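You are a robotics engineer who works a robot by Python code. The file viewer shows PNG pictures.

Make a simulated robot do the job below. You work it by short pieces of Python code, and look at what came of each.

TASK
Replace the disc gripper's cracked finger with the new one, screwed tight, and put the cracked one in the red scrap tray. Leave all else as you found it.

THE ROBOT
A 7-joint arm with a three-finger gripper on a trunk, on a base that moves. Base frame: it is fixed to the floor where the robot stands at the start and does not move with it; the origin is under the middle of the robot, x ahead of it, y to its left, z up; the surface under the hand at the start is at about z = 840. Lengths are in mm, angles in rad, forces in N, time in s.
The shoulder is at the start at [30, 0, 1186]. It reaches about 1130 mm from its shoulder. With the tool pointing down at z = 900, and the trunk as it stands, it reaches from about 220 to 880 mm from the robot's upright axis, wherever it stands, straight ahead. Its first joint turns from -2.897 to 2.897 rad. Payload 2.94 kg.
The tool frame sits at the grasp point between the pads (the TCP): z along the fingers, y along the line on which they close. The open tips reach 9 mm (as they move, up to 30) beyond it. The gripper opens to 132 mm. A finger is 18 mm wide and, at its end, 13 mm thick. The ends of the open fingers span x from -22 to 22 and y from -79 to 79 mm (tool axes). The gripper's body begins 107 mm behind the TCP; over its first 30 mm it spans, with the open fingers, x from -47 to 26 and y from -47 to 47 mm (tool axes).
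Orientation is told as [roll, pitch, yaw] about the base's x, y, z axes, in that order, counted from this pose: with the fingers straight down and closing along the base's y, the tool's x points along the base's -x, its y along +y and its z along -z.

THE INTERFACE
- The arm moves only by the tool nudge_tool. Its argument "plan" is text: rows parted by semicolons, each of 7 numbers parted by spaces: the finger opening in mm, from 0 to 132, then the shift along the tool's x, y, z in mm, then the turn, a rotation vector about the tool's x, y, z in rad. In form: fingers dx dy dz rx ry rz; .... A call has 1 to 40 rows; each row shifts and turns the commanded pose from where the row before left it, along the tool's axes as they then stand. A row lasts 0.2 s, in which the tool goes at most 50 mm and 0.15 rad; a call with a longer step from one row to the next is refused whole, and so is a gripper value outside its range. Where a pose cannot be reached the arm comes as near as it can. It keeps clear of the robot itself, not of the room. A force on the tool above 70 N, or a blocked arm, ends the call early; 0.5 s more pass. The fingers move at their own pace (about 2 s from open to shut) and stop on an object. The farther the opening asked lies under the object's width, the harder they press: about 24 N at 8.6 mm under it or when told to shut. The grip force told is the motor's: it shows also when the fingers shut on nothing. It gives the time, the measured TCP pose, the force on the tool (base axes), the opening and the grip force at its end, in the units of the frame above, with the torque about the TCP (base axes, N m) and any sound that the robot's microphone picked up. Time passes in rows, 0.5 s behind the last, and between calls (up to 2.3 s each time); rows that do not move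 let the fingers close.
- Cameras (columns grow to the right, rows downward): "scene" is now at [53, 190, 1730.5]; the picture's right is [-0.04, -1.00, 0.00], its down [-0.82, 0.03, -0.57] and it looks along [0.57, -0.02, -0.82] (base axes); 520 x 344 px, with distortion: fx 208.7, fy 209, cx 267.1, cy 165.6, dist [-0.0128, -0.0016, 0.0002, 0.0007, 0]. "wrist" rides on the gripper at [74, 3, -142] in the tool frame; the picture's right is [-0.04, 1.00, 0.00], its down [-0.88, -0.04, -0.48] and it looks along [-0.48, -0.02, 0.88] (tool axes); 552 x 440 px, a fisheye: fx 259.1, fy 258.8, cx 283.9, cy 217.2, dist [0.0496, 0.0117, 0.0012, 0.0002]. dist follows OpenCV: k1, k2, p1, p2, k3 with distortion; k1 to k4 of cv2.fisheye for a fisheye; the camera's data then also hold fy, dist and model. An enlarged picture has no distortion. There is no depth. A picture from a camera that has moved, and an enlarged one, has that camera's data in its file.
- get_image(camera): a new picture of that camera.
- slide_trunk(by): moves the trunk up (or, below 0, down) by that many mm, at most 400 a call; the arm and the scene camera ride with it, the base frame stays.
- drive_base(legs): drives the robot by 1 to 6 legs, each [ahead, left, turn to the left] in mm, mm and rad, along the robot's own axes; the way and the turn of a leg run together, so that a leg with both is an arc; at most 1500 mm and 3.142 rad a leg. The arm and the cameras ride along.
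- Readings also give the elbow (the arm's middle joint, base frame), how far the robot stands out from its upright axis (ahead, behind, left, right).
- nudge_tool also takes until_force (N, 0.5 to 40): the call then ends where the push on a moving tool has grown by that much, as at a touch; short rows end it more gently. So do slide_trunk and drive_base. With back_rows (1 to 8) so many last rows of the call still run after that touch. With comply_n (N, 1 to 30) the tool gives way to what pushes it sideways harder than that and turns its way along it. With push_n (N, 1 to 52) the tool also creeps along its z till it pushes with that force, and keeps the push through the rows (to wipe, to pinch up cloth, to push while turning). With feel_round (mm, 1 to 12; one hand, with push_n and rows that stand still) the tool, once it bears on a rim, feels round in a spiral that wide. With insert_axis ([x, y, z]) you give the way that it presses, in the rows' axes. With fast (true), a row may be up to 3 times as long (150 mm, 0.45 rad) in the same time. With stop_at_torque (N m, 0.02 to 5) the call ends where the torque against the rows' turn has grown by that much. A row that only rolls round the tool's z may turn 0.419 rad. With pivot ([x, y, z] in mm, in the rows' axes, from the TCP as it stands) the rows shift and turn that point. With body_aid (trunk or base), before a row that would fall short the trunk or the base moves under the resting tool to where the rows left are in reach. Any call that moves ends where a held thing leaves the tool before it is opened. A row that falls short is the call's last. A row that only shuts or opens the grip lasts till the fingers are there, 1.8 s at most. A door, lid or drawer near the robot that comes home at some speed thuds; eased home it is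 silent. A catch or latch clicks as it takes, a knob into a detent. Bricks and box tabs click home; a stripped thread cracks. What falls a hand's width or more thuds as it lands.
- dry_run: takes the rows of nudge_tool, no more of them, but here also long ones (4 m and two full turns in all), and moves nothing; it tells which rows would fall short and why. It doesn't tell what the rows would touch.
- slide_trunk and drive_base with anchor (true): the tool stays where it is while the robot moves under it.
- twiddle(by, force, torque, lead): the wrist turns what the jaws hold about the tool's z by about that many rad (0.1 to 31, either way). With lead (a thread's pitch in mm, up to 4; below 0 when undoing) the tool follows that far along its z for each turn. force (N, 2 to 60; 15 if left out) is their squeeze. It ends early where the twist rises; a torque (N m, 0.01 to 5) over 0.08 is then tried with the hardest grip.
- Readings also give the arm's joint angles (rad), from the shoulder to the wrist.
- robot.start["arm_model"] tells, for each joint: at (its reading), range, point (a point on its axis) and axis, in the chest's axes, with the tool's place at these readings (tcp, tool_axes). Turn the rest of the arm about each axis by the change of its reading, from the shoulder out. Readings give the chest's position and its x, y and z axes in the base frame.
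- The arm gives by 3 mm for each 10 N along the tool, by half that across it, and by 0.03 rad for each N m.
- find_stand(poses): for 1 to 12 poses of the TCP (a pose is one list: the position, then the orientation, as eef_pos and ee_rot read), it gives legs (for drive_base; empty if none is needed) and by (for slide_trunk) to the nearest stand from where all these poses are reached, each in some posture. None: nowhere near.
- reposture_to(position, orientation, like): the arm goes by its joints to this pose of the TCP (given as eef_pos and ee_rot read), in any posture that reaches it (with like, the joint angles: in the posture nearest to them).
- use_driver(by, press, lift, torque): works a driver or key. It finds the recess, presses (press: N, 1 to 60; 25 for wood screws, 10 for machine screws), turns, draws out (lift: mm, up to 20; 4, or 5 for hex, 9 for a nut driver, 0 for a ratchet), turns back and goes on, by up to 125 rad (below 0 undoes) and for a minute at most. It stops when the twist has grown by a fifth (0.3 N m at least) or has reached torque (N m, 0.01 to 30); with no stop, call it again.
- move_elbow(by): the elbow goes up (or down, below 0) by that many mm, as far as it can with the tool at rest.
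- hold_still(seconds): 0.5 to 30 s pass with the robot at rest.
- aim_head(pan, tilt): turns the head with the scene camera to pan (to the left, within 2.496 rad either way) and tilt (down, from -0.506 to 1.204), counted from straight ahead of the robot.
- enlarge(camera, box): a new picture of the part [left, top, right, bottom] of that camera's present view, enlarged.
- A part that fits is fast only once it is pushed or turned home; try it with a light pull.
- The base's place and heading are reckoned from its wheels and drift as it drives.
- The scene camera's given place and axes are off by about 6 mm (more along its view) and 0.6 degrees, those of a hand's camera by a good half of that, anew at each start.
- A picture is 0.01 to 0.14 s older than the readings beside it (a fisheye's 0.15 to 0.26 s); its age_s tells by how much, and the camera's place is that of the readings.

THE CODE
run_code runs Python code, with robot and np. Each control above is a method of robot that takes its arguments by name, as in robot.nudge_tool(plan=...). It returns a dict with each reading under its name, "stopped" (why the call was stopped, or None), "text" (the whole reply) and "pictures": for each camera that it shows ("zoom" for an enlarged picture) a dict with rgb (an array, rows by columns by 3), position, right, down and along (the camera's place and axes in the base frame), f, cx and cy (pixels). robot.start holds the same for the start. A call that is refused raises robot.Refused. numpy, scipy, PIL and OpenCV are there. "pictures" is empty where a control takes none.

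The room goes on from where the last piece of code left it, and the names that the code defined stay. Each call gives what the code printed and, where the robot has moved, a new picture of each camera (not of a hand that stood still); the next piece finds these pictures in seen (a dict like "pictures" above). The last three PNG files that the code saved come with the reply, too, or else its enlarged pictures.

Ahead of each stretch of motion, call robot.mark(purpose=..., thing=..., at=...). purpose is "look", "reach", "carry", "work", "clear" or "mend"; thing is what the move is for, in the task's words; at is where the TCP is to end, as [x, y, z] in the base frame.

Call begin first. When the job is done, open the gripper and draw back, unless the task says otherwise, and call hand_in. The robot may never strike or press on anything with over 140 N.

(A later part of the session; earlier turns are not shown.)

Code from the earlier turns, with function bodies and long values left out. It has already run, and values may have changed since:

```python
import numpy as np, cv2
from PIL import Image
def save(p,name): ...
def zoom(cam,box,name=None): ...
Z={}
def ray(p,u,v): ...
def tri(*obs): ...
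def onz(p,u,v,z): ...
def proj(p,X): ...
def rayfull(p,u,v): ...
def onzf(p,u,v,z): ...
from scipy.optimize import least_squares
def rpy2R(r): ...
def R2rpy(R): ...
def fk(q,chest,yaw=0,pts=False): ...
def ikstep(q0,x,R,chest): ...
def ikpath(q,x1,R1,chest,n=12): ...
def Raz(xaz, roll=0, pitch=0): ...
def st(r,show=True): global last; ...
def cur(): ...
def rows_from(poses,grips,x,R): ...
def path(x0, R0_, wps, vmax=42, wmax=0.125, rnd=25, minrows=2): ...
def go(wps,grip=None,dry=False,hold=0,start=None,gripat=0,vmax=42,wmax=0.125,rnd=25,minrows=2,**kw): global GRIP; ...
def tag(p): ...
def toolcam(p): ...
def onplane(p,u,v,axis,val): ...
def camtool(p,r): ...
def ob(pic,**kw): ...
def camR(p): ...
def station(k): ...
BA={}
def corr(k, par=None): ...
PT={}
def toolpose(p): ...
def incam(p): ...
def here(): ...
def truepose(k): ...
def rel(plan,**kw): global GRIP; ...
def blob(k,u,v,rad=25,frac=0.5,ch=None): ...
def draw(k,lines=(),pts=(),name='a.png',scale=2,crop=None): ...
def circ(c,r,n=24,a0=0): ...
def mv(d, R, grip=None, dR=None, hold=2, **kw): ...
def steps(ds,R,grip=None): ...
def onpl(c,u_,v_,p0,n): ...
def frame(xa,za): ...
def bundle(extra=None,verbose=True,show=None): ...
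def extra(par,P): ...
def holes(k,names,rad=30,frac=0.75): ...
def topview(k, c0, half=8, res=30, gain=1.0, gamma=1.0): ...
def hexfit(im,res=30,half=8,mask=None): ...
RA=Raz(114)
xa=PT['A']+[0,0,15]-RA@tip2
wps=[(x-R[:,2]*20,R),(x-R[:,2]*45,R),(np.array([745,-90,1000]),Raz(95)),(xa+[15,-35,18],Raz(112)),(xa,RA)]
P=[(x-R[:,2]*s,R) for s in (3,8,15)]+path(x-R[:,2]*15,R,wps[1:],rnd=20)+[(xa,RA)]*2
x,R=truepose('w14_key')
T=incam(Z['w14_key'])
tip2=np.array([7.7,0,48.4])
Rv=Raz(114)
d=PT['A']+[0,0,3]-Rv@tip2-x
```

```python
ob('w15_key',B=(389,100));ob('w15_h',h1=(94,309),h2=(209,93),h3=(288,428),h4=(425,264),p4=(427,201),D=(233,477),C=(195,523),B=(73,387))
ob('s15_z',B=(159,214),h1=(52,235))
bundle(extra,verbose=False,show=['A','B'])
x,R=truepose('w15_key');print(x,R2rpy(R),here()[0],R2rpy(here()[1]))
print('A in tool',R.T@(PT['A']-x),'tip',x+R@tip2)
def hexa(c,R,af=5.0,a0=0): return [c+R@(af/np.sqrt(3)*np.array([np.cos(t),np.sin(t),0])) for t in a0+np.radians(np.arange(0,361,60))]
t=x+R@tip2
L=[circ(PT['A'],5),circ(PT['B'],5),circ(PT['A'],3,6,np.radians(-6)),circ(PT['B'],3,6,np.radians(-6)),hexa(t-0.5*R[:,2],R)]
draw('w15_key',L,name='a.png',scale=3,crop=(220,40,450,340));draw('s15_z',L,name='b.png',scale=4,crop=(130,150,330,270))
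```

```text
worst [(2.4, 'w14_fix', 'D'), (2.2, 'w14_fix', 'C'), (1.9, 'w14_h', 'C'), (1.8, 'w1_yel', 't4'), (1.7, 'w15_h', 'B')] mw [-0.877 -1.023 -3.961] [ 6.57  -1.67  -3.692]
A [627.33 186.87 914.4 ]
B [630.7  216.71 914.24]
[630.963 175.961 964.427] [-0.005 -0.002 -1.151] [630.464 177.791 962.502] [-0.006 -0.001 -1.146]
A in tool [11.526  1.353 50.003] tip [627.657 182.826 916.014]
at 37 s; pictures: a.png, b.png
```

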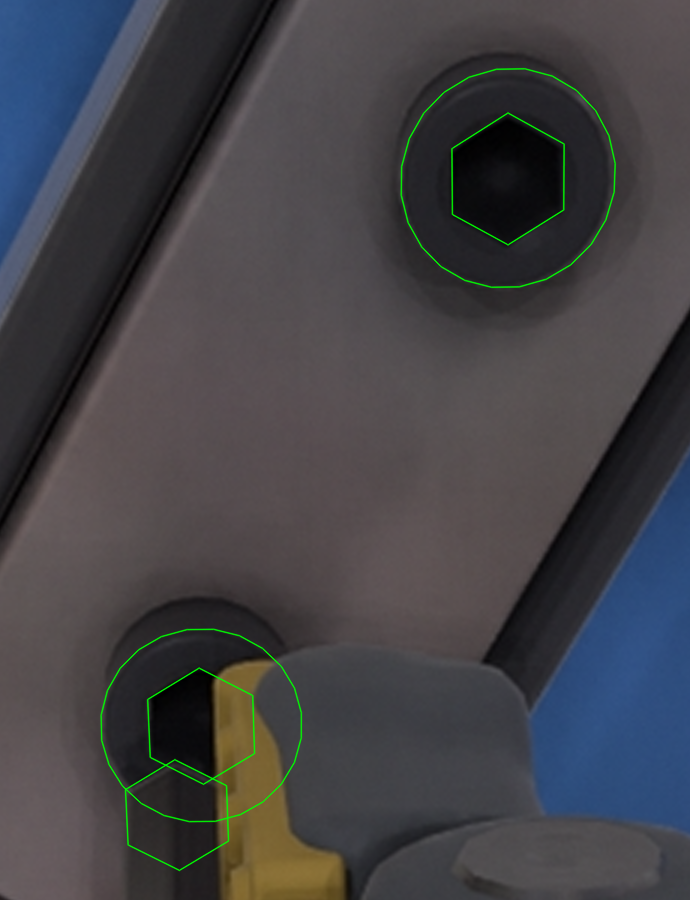

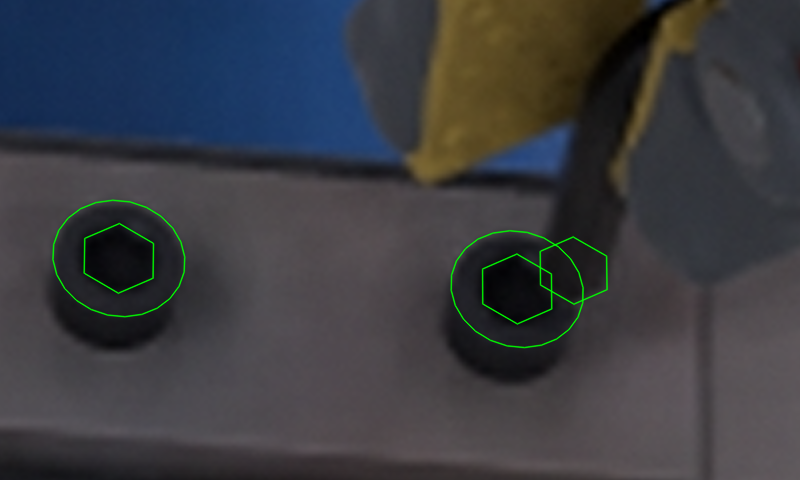

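```python
NS=[16]
def locate(pts,name=None,prior=None):
    # pts: {pic:{name:(u,v)}} of one station; pose from known points
    for k,d in pts.items(): ob(k,**d)
    s=station(list(pts)[0])
    def res(e):
        par=dict(BA);par[s]=e;out=[e/[1.5,1.5,1.5,.002,.002,.002]]
        for k,d in pts.items():
            c=corr(k,par);out+=[proj(c,PT[n])-uv for n,uv in d.items()]
        return np.concatenate(out)
    o=least_squares(res,np.zeros(6),x_scale=[1,1,1,.002,.002,.002],loss='soft_l1',f_scale=2);BA[s]=o.x
    print('locate',s,o.x[:3],o.x[3:]*1e3,'max px',np.abs(o.fun[6:]).max().round(1))
    return truepose(list(pts)[0])
def small(k,n,rad=14):
    # centre of the dark socket of a known screw head
    c=corr(k);uv=proj(c,PT[n]);g=cv2.GaussianBlur(Z[k]['rgb'].astype(np.float32).mean(2),(0,0),1.0)
    sc=c['f']/((PT[n]-c['position'])@c['along']);return uv,sc
robot.mark(purpose='reach',thing="first screw of the cracked finger",at=list(x+PT['A']-t+[0,0,-3.5]))
r=rel('0 1.4 0.5 -0.8 0 0 0;0 1.2 0.4 -0.2 0 0 0;0 0.6 0.2 0 0 0 0;0 0 0 0 0 0 0;0 0 0 0 0 0 0')
Z['w16_key']=zoom('wrist',[235,125,335,225],'a.png')
Z['w16_h']=zoom('wrist',[280,10,480,235],'b.png')
Z['s16_z']=zoom('scene',[283,176,313,196],'c.png')
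print(here()[0])
```

```text
t 38.0 stopped None pos [631.5, 181.5, 964.0] rot [-0.007, -0.003, -1.147] F [-0.6, 0.5, -0.6] M [0.02, 0.0, 0.01] w 4.7 gf 22.4 q [-0.059, 0.326, 0.218, 2.07, -0.009, 0.529, 1.211]
[631.174 179.157 963.037]
at 38 s; pictures: scene, wrist, a.png, b.png, c.png
```

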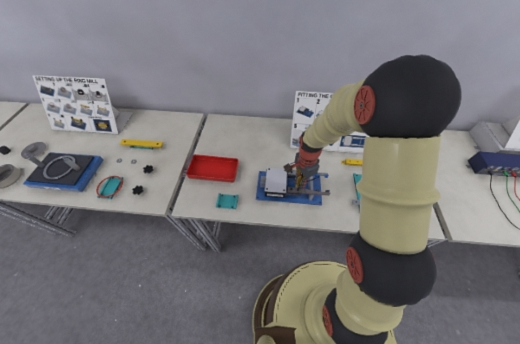

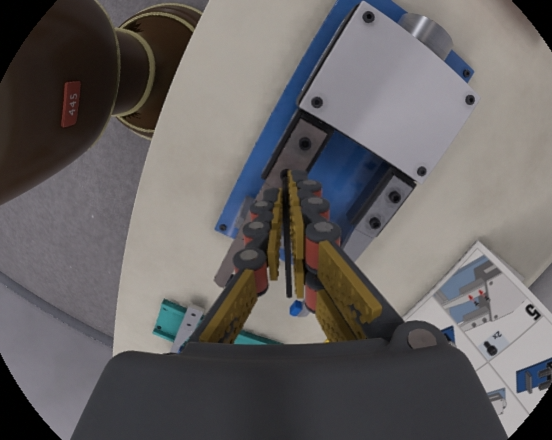

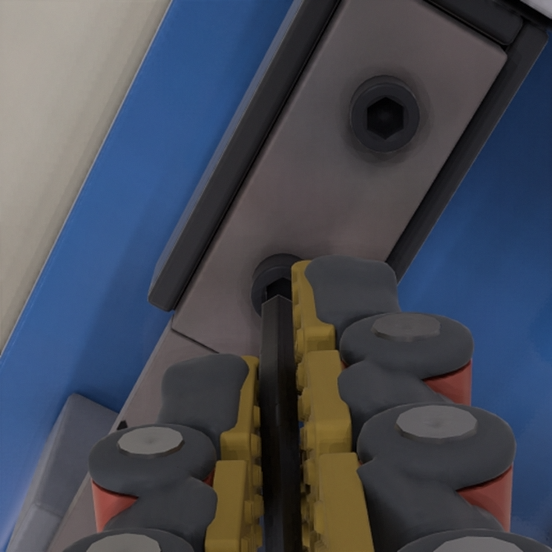

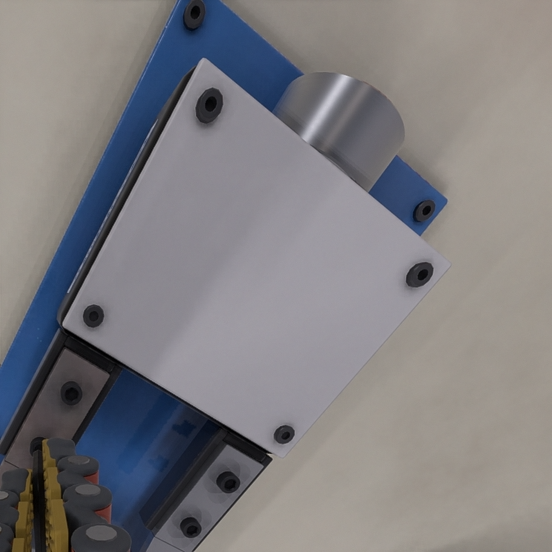

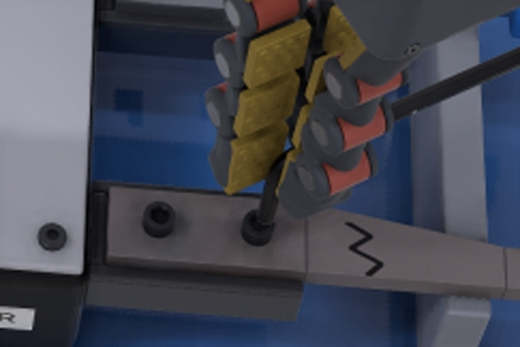

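```python
x,R=locate({'w16_key':dict(B=(384.5,117.5)),'w16_h':dict(h1=(93.5,315.5),h2=(209.5,104),h3=(285.5,435),h4=(422.5,274),p4=(426.5,210),D=(230.5,483),C=(192.5,529),p2=(194,12))})
print(x,R2rpy(R),'A in tool',R.T@(PT['A']-x)-tip2,'tip',x+R@tip2)
```

```text
locate w16 [-0.217 -0.672  1.122] [ 0.255  0.695 -0.143] max px 1.0
[630.846 178.517 964.121] [-0.007 -0.002 -1.145] A in tool [1.473 0.593 1.298] tip [627.404 185.286 915.705]
at 38 s; pictures: none, as the robot has not moved
```

```python
z0=np.array(last['eef_pos'])
r=rel('0 0.9 0.35 0 0 0 0;0 0.6 0.25 0 0 0 0;0 0 0 0 0 0 0;0 0 0 0.8 0 0 0;0 0 0 0.8 0 0 0;0 0 0 0.8 0 0 0;0 0 0 1 0 0 0;0 0 0 1 0 0 0;0 0 0 1 0 0 0;0 0 0 1 0 0 0;0 0 0 1 0 0 0',until_force=5)
print(np.array(last['eef_pos'])-z0)
Z['w17_key']=zoom('wrist',[235,125,335,225],'a.png')
Z['w17_h']=zoom('wrist',[280,10,480,235],'b.png')
Z['s17_z']=zoom('scene',[283,176,313,196],'c.png')
```

```text
t 40.4 stopped None pos [631.0, 182.1, 956.7] rot [-0.007, -0.001, -1.147] F [0.0, 0.5, 0.6] M [-0.01, -0.02, 0.03] w 4.7 gf 22.6 q [-0.063, 0.337, 0.225, 2.066, -0.009, 0.515, 1.215]
[-0.5  0.6 -7.3]
at 40 s; pictures: scene, wrist, a.png, b.png, c.png
```

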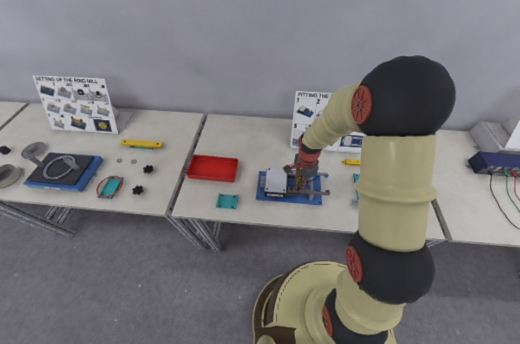

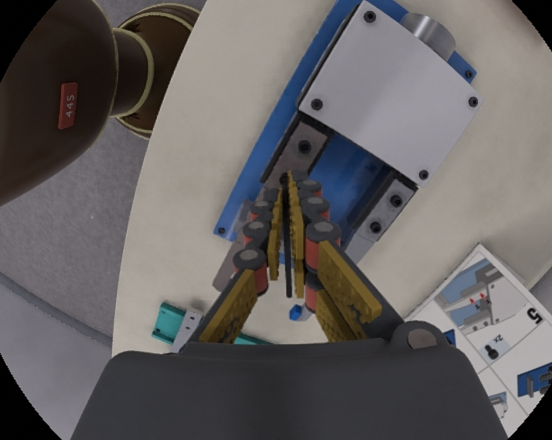

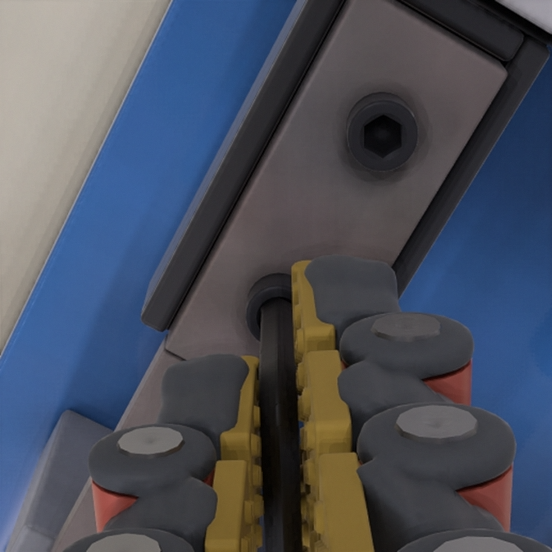

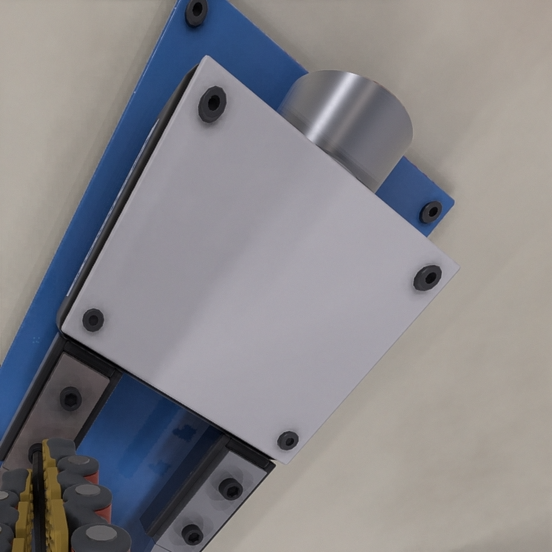

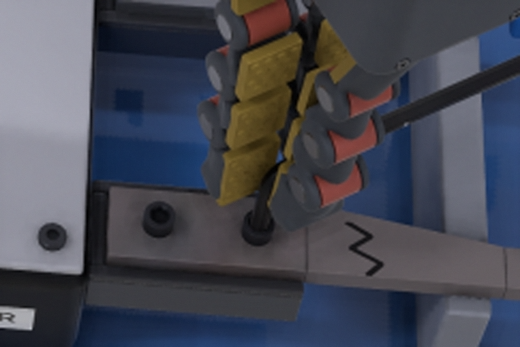

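```python
x,R=locate({'w17_key':dict(B=(382.5,135.5)),'w17_h':dict(h1=(93,320),h2=(212.5,103),h3=(290,441),h4=(430,277.5),p4=(433,212),D=(233.5,490),C=(194.5,536),p2=(196,9))})
print(x,R2rpy(R),'A in tool',R.T@(PT['A']-x)-tip2,'tip',x+R@tip2)
z0=np.array(last['eef_pos'])
robot.mark(purpose='work',thing="first screw of the cracked finger",at=list(x))
r=rel('0 0 0 0.5 0 0 0;0 0 0 0.5 0 0 0;0 0 0 0.5 0 0 0;0 0 0 0.5 0 0 0;0 0 0 0.5 0 0 0;0 0 0 0.5 0 0 0',until_force=3)
print(np.array(last['eef_pos'])-z0)
```

```text
locate w17 [-0.577 -0.204  1.695] [0.138 1.04  0.282] max px 1.2
[630.867 179.817 958.496] [-0.006 -0.001 -1.145] A in tool [ 0.23  -0.059 -4.311] tip [627.457 186.666 910.088]
t 41.8 stopped stopped in row 4: the force on the tool changed by as much as was asked; the commanded pose now lies on the row's line, as far along as the tool got pos [631.1, 182.2, 957.0] rot [-0.007, -0.003, -1.147] F [0.4, -0.2, 0.0] M [0.02, 0.03, 0.01] w 4.7 gf 22.6 q [-0.063, 0.335, 0.225, 2.066, -0.009, 0.515, 1.216]
[0.1 0.1 0.3]
at 42 s; pictures: scene, wrist
```

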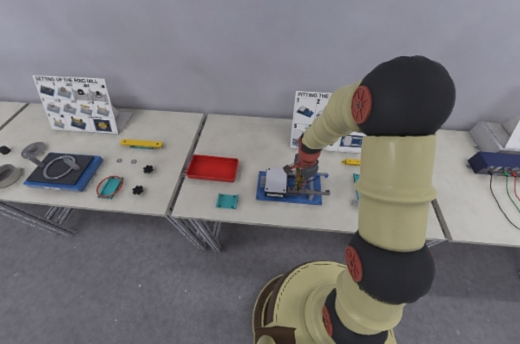

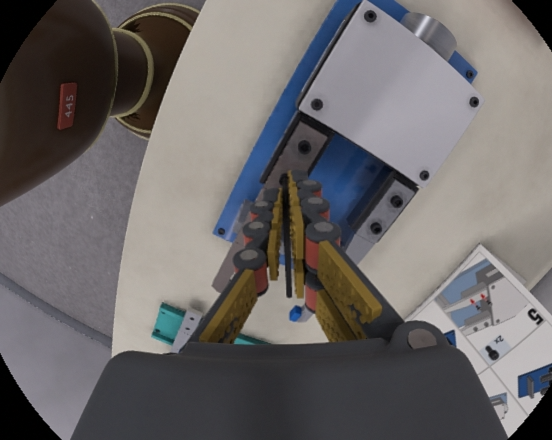

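```python
def tq(r):
    x,R=cur();F=np.array(r['contact_force']);M=np.array(r['moment']);Mt=M-np.cross(R@tip2/1000,F)
    return Mt,F
tot=0;peak=0
for i in range(8):
    r=st(robot.nudge_tool(plan='0 0 0 0 0 0 -0.025;0 0 0 0 0 0 -0.025',pivot=[7.8,0,48.4]),show=False);tot+=0.05
    Mt,F=tq(r);print(round(tot,2),'yaw',r['ee_rot'][2],'Mtip',Mt,'F',F,'w',r['grip_width'],r['grasp_force'],r['stopped'])
    peak=max(peak,abs(Mt[2]))
    if r['grip_width']>6.6 or (peak>0.15 and abs(Mt[2])<0.6*peak) or np.linalg.norm(F)>15: break
Z['w18_key']=zoom('wrist',[235,125,335,225],'a.png')
Z['s18_z']=zoom('scene',[283,176,313,196],'c.png')
```

```text
0.05 yaw -1.103 Mtip [ 0.04   0.001 -0.003] F [-0.6  0.2  0.1] w 4.7 22.9 None
0.1 yaw -1.05 Mtip [-0.013 -0.052 -0.009] F [-0.4  0.8  0.7] w 4.7 22.4 None
0.15 yaw -1.002 Mtip [-0.05  -0.005 -0.022] F [ 0.2  1.6 -1.2] w 4.7 22.6 None
0.2 yaw -0.953 Mtip [ 0.067  0.033 -0.057] F [ 0.5 -0.1 -1.9] w 4.7 22.7 None
0.25 yaw -0.904 Mtip [0.029 0.07  0.026] F [1.  0.  1.8] w 4.7 22.9 None
0.3 yaw -0.855 Mtip [-0.019 -0.    -0.013] F [-0.1  1.5  1.1] w 4.7 22.7 None
0.35 yaw -0.801 Mtip [ 0.002 -0.022  0.015] F [ 0.  -0.9  2.1] w 4.7 22.7 None
0.4 yaw -0.754 Mtip [-0.062  0.024 -0.004] F [ 0.9 -1.4 -0.1] w 4.7 22.7 None
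at 47 s; pictures: scene, wrist, a.png, c.png
```

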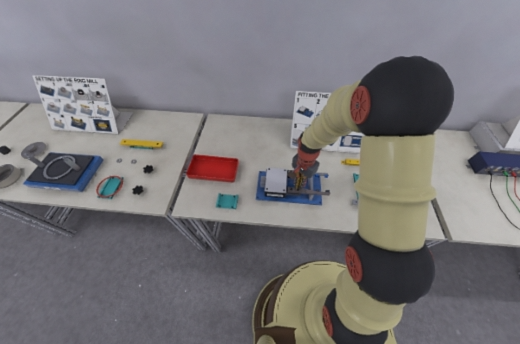

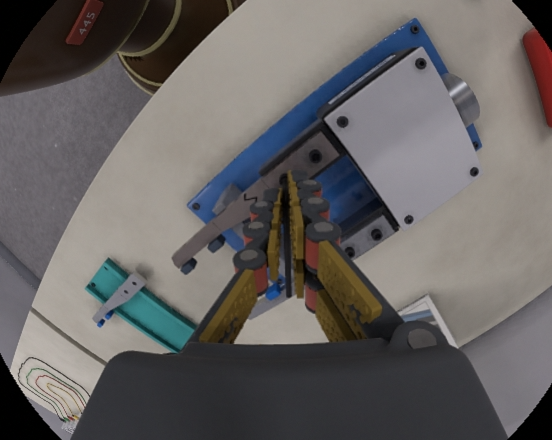

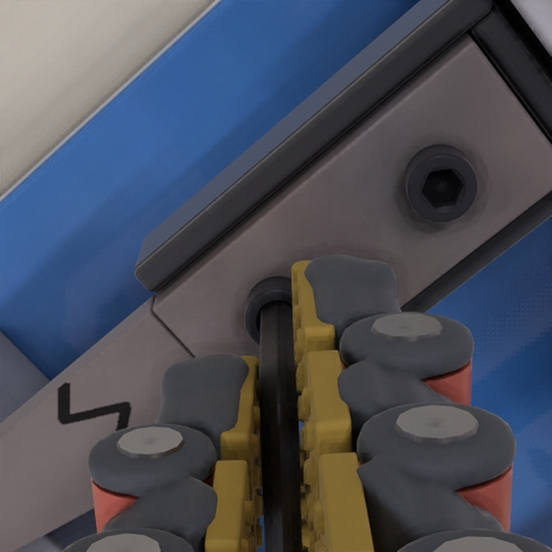

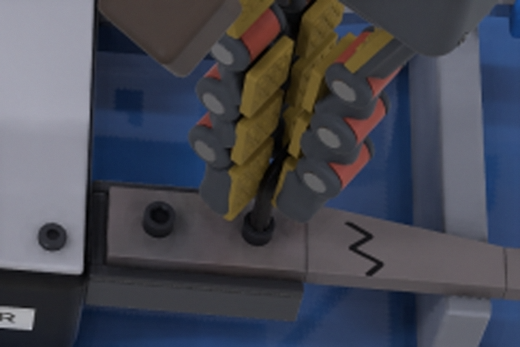

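```python
Z['w18_c']=zoom('wrist',[262,158,308,204])
def bright(k,box,scale=4,gain=3.0):
    im=Z[k]['rgb'][box[1]:box[3],box[0]:box[2]].astype(np.float32);im=cv2.resize(im,None,fx=scale,fy=scale,interpolation=cv2.INTER_CUBIC)
    return np.clip(im*gain,0,255).astype(np.uint8)
Image.fromarray(np.hstack([bright('w17_key',(230,260,330,360),5),bright('w18_key',(230,260,330,360),5)])).save('a.png')
Image.fromarray(bright('w18_c',(100,100,452,452),2)).save('b.png')
```

```text
at 47 s; pictures: a.png, b.png
```

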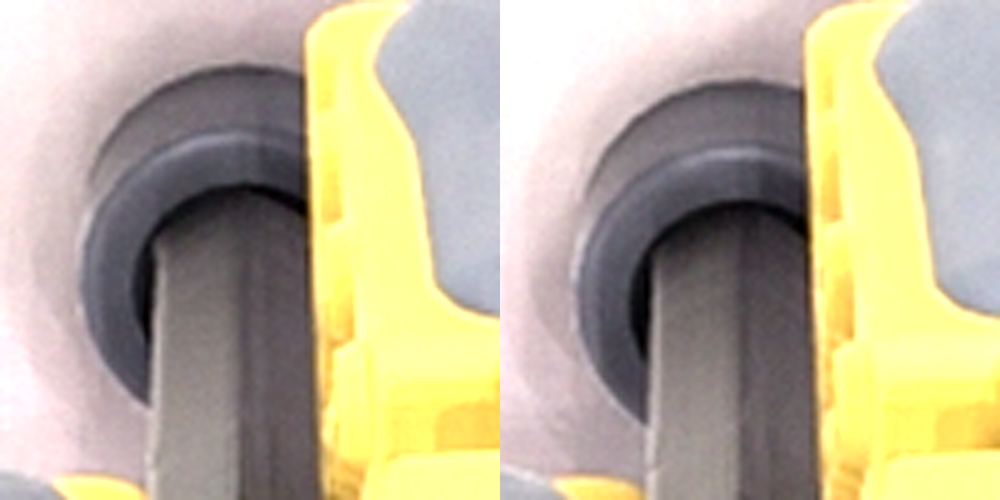

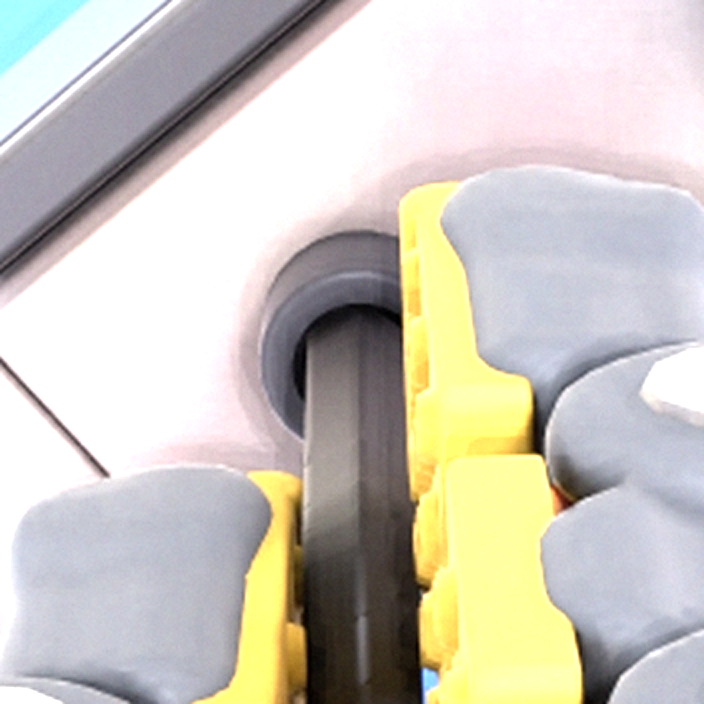

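```python
r=st(robot.nudge_tool(plan=';'.join(['0 0 0 0 0 0 0']*3+['0 0 0 0 0 0 -0.06']*12),pivot=[7.8,0,48.4],push_n=9,stop_at_torque=0.15))
print(r['text']);print(tq(r))
Z['w19_key']=zoom('wrist',[235,125,335,225],'a.png')
```

```text
t 50.9 stopped None pos [636.6, 189.5, 956.6] rot [-0.008, 0.006, -0.031] F [-1.5, -3.0, 7.4] M [-0.1, 0.14, -0.02] w 4.7 gf 22.6 q [-0.079, 0.337, 0.243, 2.039, -0.014, 0.525, 0.12]
time_s: 50.9
eef_pos: [636.6, 189.5, 956.6]
ee_rot: [-0.008, 0.006, -0.031]
contact_force: [-1.5, -3.0, 7.4]
moment: [-0.1, 0.14, -0.02]
grip_width: 4.7
grasp_force: 22.6
joint angles: [-0.079, 0.337, 0.243, 2.039, -0.014, 0.525, 0.12]
elbow: [390.4, 171.4, 1564.1]
joints allow a turn about the tool's z of: [2.793, -2.967]
trunk travel left (down, up): [-253.0, 287.0]
robot x, y, heading: [129.6, 152.6, -0.006]
stands out: [562.0, 296.0, 273.0, 270.0]
chest position: [136.6, 154.1, 1188.5]
chest axes: [[1.0, -0.0012, -0.0035], [0.0012, 1.0, -0.0009], [0.0035, 0.0009, 1.0]]
head pan, tilt: [-0.035, 0.96]
(array([ 0.046,  0.008, -0.044]), array([-1.5, -3. ,  7.4]))
at 51 s; pictures: scene, wrist, a.png
```

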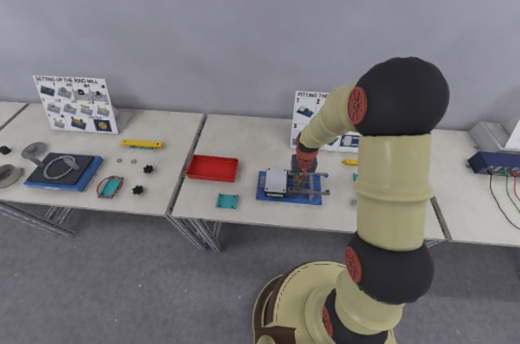

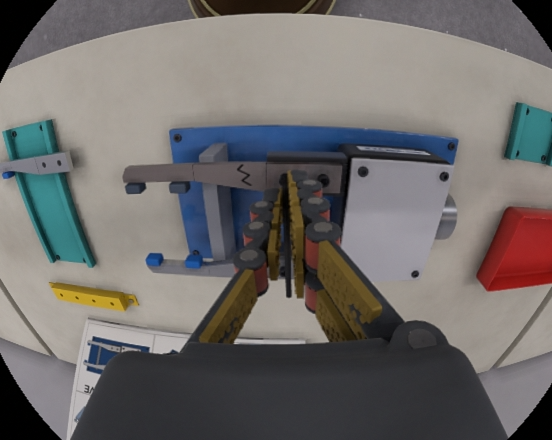

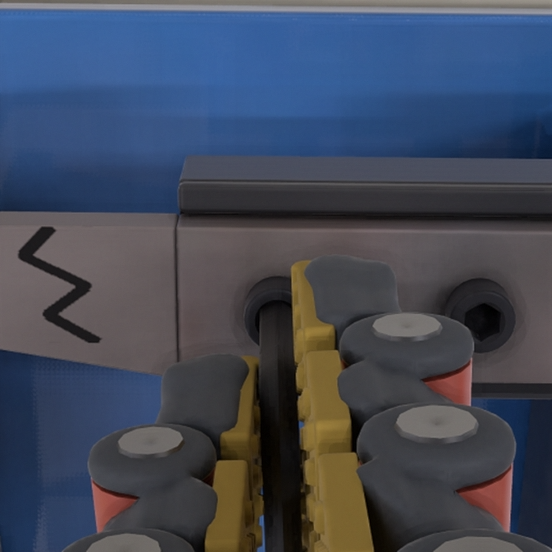

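```python
z0=np.array(last['eef_pos'])
r=rel('0 0 0 -3 0 0 0;0 0 0 -4 0 0 0;0 0 0 -3 0 0 0;0 0 0 -1.5 0 0 0;0 0 0 0 0 0 0')
print(np.array(last['eef_pos'])-z0)
Z['w20_key']=zoom('wrist',[235,125,335,225],'a.png')
Z['w20_h']=zoom('wrist',[160,110,470,290],'b.png')
Z['s20_z']=zoom('scene',[283,176,313,196],'c.png')
```

```text
t 51.9 stopped None pos [635.6, 187.9, 964.0] rot [-0.009, 0.003, -0.028] F [0.3, 0.3, -0.1] M [-0.03, 0.01, -0.02] w 4.7 gf 22.8 q [-0.075, 0.321, 0.237, 2.044, -0.01, 0.539, 0.113]
[-1.  -1.6  7.4]
at 52 s; pictures: scene, wrist, a.png, b.png, c.png
```

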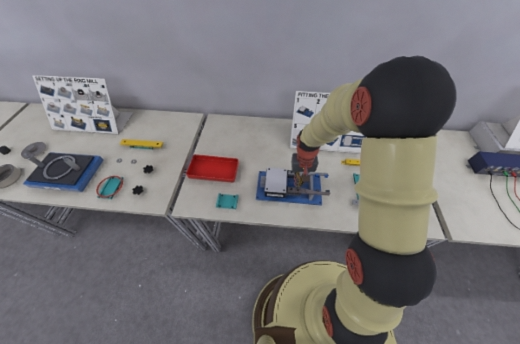

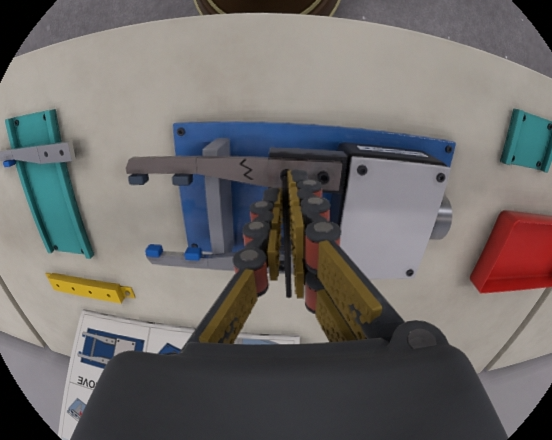

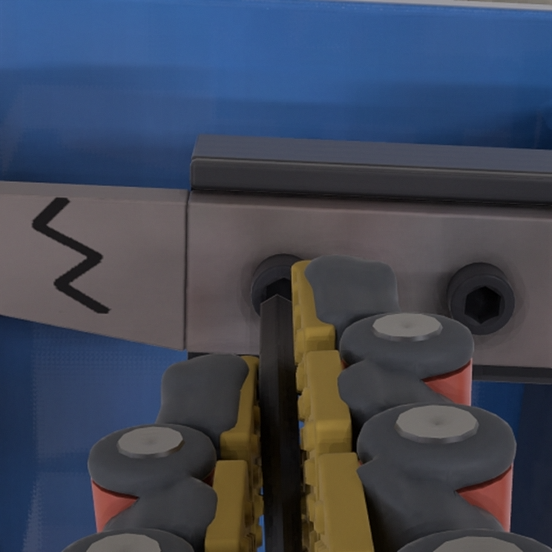

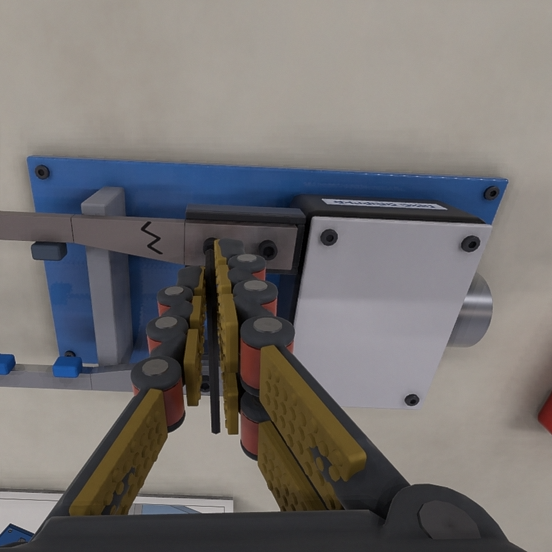

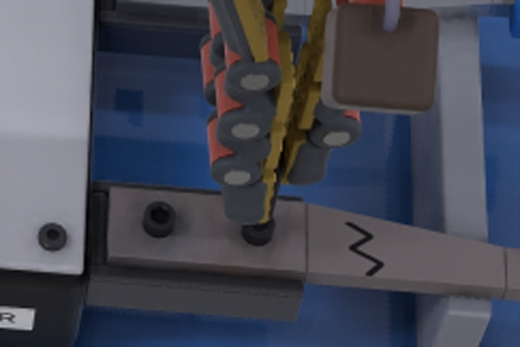

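```python
x,R=locate({'w20_key':dict(B=(483,304.5)),'w20_h':dict(h1=(329.5,237.5),h2=(472,244),h4=(413.5,400),p1=(42,171.5),p2=(492,192))})
print(x,R2rpy(R),'A in tool',R.T@(PT['A']-x)-tip2,'tip',x+R@tip2)
Image.fromarray(np.hstack([topview('w20_key',PT['A'],gain=3.5),topview('w20_key',PT['B'],gain=3.5)])).save('a.png')
```

```text
locate w20 [ 0.294 -1.81  -1.178] [-0.624 -0.298 -0.93 ] max px 0.9
[636.864 186.192 964.045] [-0.006  0.003 -0.029] A in tool [1.718 0.689 1.268] tip [629.029 186.134 915.667]
at 52 s; pictures: a.png
```

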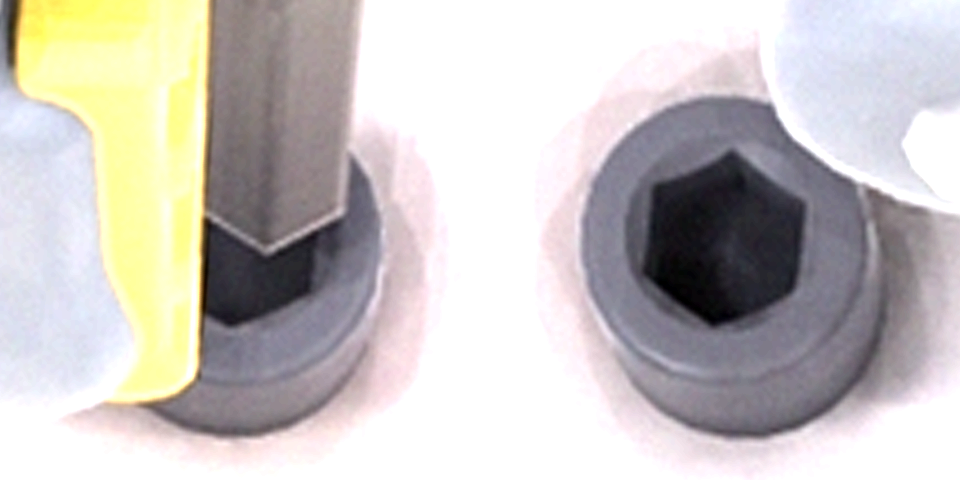

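```python
r=rel('0 1.0 0.4 -2 0 0 0;0 0.7 0.3 -1.5 0 0 0')
robot.mark(purpose='work',thing="first screw of the cracked finger",at=list(x+[-1.7,0.7,3]))
r=st(robot.use_driver(by=-19,press=10,lift=5));print(r['text'])
Z['w21_key']=zoom('wrist',[235,125,335,225],'a.png')
Z['s21_z']=zoom('scene',[283,176,313,196],'c.png')
```

```text
t 52.7 stopped None pos [636.0, 190.4, 969.3] rot [-0.009, 0.003, -0.028] F [0.7, -0.4, 0.5] M [-0.02, 0.0, 0.0] w 4.7 gf 22.2 q [-0.079, 0.312, 0.236, 2.047, -0.01, 0.546, 0.117]
t 118.8 stopped None pos [627.3, 190.8, 965.2] rot [0.009, -0.21, 2.671] F [-0.3, 0.7, 0.2] M [-0.01, 0.02, -0.02] w 4.7 gf 23.3 q [-0.024, 0.169, 0.628, 1.689, 0.124, 0.845, -2.742]
time_s: 118.8
eef_pos: [627.3, 190.8, 965.2]
ee_rot: [0.009, -0.21, 2.671]
contact_force: [-0.3, 0.7, 0.2]
moment: [-0.01, 0.02, -0.02]
grip_width: 4.7
grasp_force: 23.3
joint angles: [-0.024, 0.169, 0.628, 1.689, 0.124, 0.845, -2.742]
elbow: [389.8, 159.5, 1530.4]
trunk travel left (down, up): [-250.0, 290.0]
robot x, y, heading: [129.5, 152.6, -0.006]
stands out: [612.0, 296.0, 273.0, 270.0]
chest position: [136.2, 155.1, 1185.1]
chest axes: [[1.0, -0.0012, -0.0042], [0.0012, 1.0, -0.001], [0.0042, 0.001, 1.0]]
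head pan, tilt: [-0.035, 0.96]
turned: -6.58
at 119 s; pictures: scene, wrist, a.png, c.png
```

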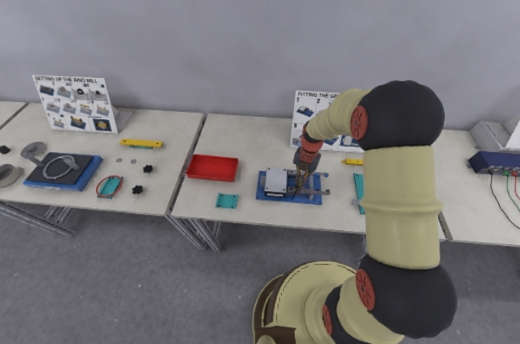

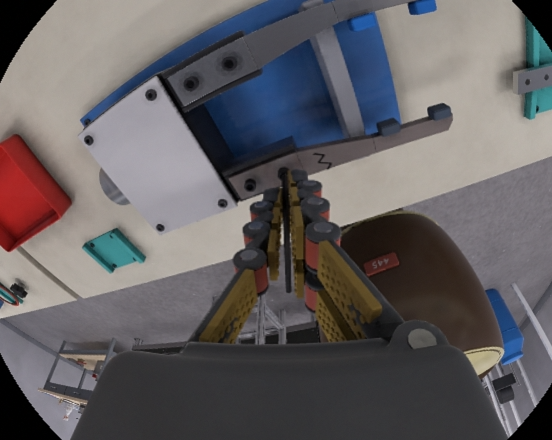

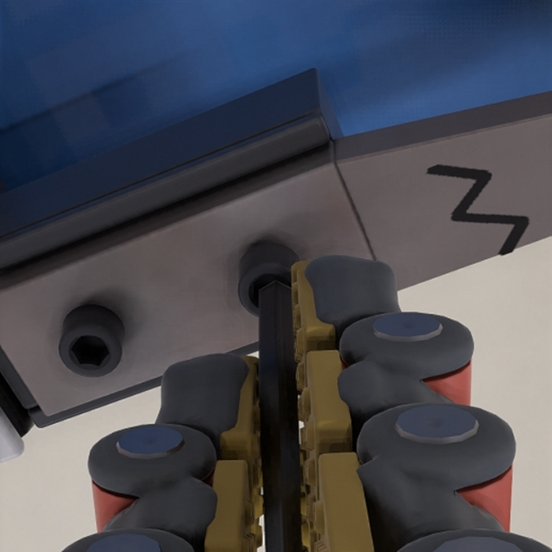

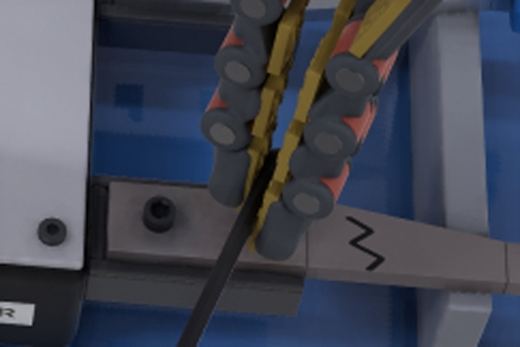

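```python
Z['w21_h']=zoom('wrist',[75,30,300,250],'a.png')
Z['w21_k2']=zoom('wrist',[225,165,355,305],'b.png')
Z['s21_f']=zoom('scene',[268,170,328,210],'c.png')
```

```text
at 119 s; pictures: a.png, b.png, c.png
```

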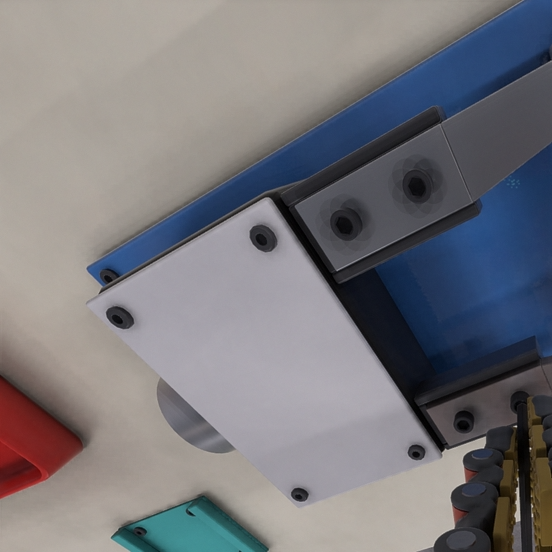

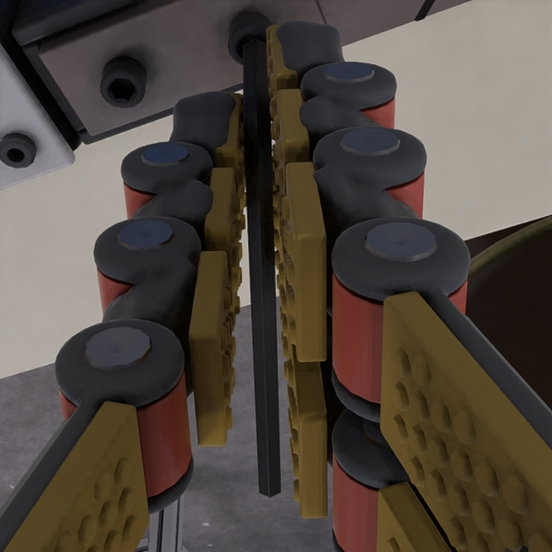

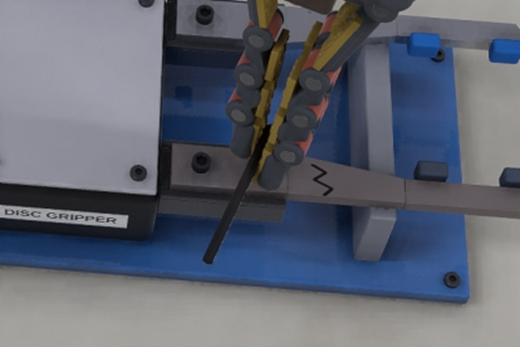

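```python
x,R=locate({'w21_key':dict(B=(89.5,352)),'w21_h':dict(h1=(415,453),h2=(297,496),h3=(261.5,239.5),h4=(118,319),D=(342.5,226.5),C=(415,187))})
print(x,R2rpy(R),'A in tool',R.T@(PT['A']-x))
locate({'s21_f':dict(B=(201.5,159.5),h1=(139,172),D=(204.5,13),p1=(452,279))})
c=corr('w2_key');zt=PT['five'][2]
a=onz(c,347,540,zt-2.5);b=onz(c,336,150,zt-2.5);s0=onz(c,152,77,zt-2.5);s1=onz(c,270,75,zt-2.5);uu=(b-a)/np.linalg.norm(b-a)
print('long',((s0+s1)/2-a)@uu,'short',np.linalg.norm((s0-a)-uu*((s0-a)@uu)))
LK=91.5;SK=32.8
def keypts(p):
    xc,zc,th=p;ax=np.array([np.cos(th),0,-np.sin(th)]);sz=np.array([np.sin(th),0,np.cos(th)]);c0=np.array([xc,0,zc])
    return dict(c=c0,tip=c0+SK*sz,tipv=c0+(SK-.5)*sz+2.89*ax,end=c0-LK*ax,endv=c0-(LK-.5)*ax-2.89*sz,ax=ax,sz=sz)
def fitkey(obsw,obss,x,R,p0=(7.7,15.6,0)):
    def res(p):
        K=keypts(p);out=[]
        for k,n,uv in obsw: out+=[(proj(incam(Z[k]),K[n])-uv)[1]]
        for k,n,uv in obss: out+=list((proj(corr(k),x+R@K[n])-uv))
        return np.array(out)
    o=least_squares(res,p0,x_scale=[1,1,.01]);print('key',o.x[:2],np.degrees(o.x[2]),'res',o.fun);return o.x
kp=fitkey([('w21_key','tipv',(275,281)),('w21_k2','endv',(270,496))],[('s21_f','end',(208,261))],x,R)
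K=keypts(kp);print(K['tip'],'tip in base',x+R@K['tip'],'axis',R@K['sz'],PT['A'])
```

```text
locate w21 [-0.447 -2.366 -1.043] [-0.482 -1.561  0.581] max px 2.4
[625.677 187.146 963.926] [ 0.01  -0.21   2.671] A in tool [11.894 -0.968 48.097]
locate s21 [-0.202 -0.059  0.199] [-0.016  0.112 -0.367] max px 0.3
long 93.18092331695458 short 33.26312049899766
key [ 8.517 16.8  ] 1.036391027870065 res [ 0.141 -0.106  1.743  0.455]
[ 9.11   0.    49.595] tip in base [624.179 187.363 913.525] axis [-0.175  0.078 -0.982] [627.329 186.865 914.399]
at 119 s; pictures: none, as the robot has not moved
```

```python
bundle(extra,verbose=False,show=['A','B','C','D','h1'])
x,R=truepose('w21_key');print(x,R2rpy(R),'A in tool',R.T@(PT['A']-x),BA['w21'])
LK=93.0;SK=33.2
kp=fitkey([('w21_key','tipv',(275,281)),('w21_k2','endv',(270,496))],[('s21_f','end',(208,261))],x,R)
K=keypts(kp);print(K['tip'],'tip in base',x+R@K['tip'],'axis',R@K['sz'],PT['A'])
L=[circ(PT['A']+[0,0,dz],5) for dz in (-6,1.2)]+[circ(PT['B'],5),circ(PT['B']-[0,0,6],5),circ(PT['B'],3,6,np.radians(-6))]
draw('w21_key',L,name='a.png',scale=4,crop=(50,220,320,390))
Image.fromarray(bright('w21_key',(220,225,330,335),6,4)).save('b.png')
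```

```text
worst [(2.8, 'w14_fix', 'D'), (2.5, 'w14_fix', 'C'), (1.8, 'w21_h', 'h2'), (1.7, 'w1_yel', 't4'), (1.7, 'w15_h', 'B')] mw [-0.645 -1.082 -3.984] [ 6.764 -2.8   -3.966]
A [627.37 187.4  914.37]
B [630.72 217.25 914.31]
C [718.23 177.75 914.08]
D [721.44 207.34 914.11]
h1 [626.56 249.77 910.35]
[625.563 187.787 963.879] [ 0.01  -0.21   2.672] A in tool [12.083 -0.967 48.035] [-0.467 -1.601 -1.112 -0.001 -0.001  0.001]
key [ 8.896 31.916] -8.581914500625814 res [0.008 0.066 1.89  0.712]
[ 3.942  0.    64.744] tip in base [616.645 191.564 899.742] axis [-0.319  0.15  -0.936] [627.37  187.4   914.373]
at 119 s; pictures: a.png, b.png
```

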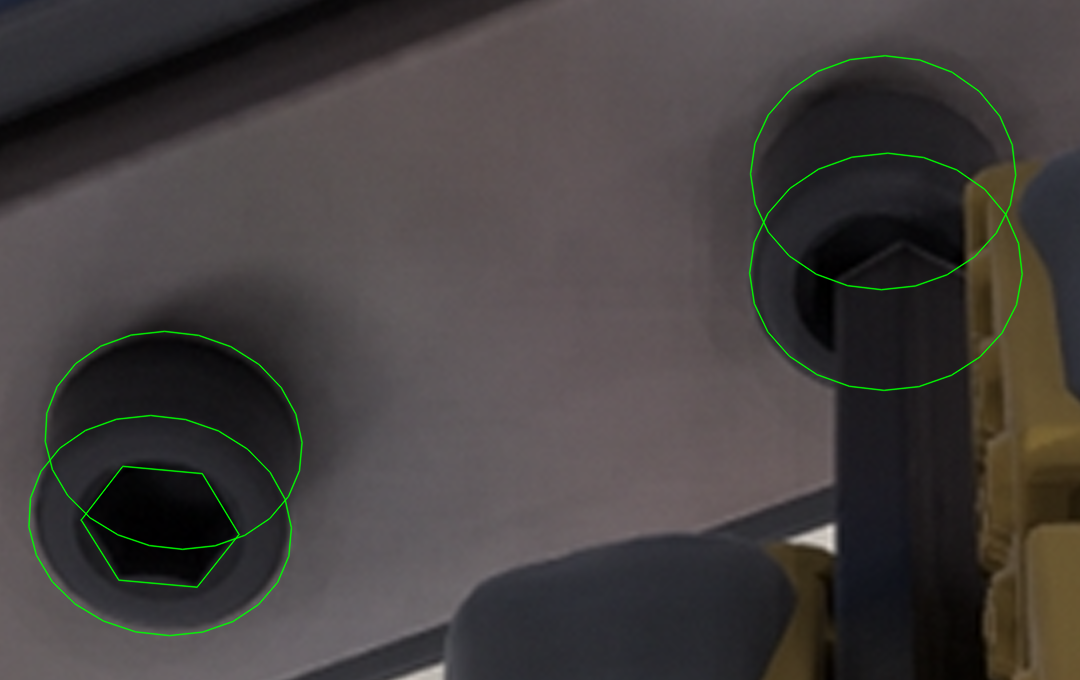

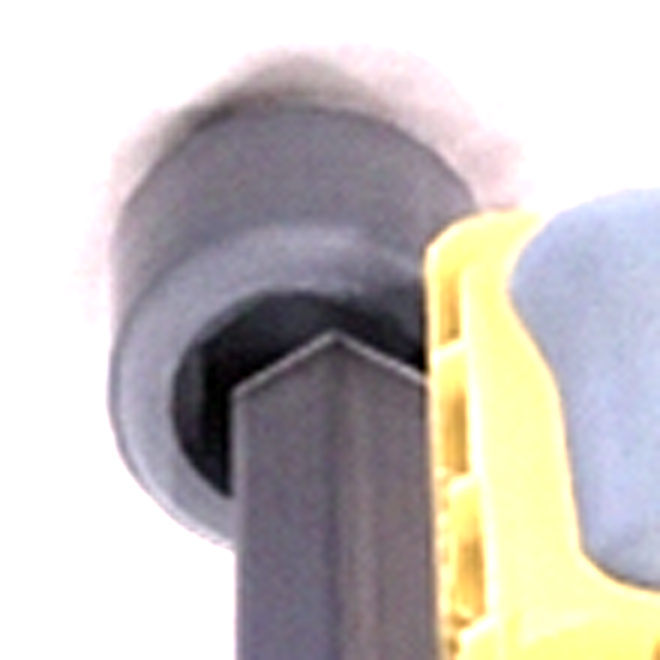

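```python
for zc in (10,11.5,13,14.5,16):
    o=least_squares(lambda p:[(proj(incam(Z['w21_key']),keypts([p[0],zc,p[1]])['tipv'])-(275.5,281))[1],(proj(incam(Z['w21_k2']),keypts([p[0],zc,p[1]])['endv'])-(270,496))[1]],[8,0],x_scale=[1,.01])
    K=keypts([o.x[0],zc,o.x[1]]);print(zc,o.x[0].round(2),np.degrees(o.x[1]).round(1),K['tip'],x+R@K['tip'],proj(corr('s21_f'),x+R@K['end']))
# the same check for the earlier, fresh grip
c=incam(Z['w20_h']);K=keypts([7.7,15.3,0]);print('fresh: end predicted',proj(c,K['endv']),'seen (216,432); tip',proj(incam(Z['w20_key']),K['tipv']),'seen (277,295)')
```

```text
10 7.88 6.4 [11.609  0.    42.99 ] [627.483 186.316 919.415] [207.96  267.074]
11.5 7.81 5.6 [11.064  0.    44.541] [626.712 186.69  918.012] [207.748 267.61 ]
13 7.76 4.8 [10.521  0.    46.085] [625.944 187.062 916.616] [207.57  268.059]
14.5 7.72 3.9 [ 9.98   0.    47.623] [625.178 187.432 915.225] [207.428 268.414]
16 7.69 3.0 [ 9.441  0.    49.154] [624.416 187.801 913.84 ] [207.324 268.668]
fresh: end predicted [217.119 433.33 ] seen (216,432); tip [277.791 293.207] seen (277,295)
at 119 s; pictures: none, as the robot has not moved
```

```python
K=keypts([7.8,12.5,np.radians(5)])
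L=[[x+R@K['tip'],x+R@K['c'],x+R@K['end']]]
draw('s21_f',L,name='a.png',scale=4,crop=(150,80,350,290))
draw('w21_k2',L,name='b.png',scale=2)
```

```text
at 119 s; pictures: a.png, b.png
```

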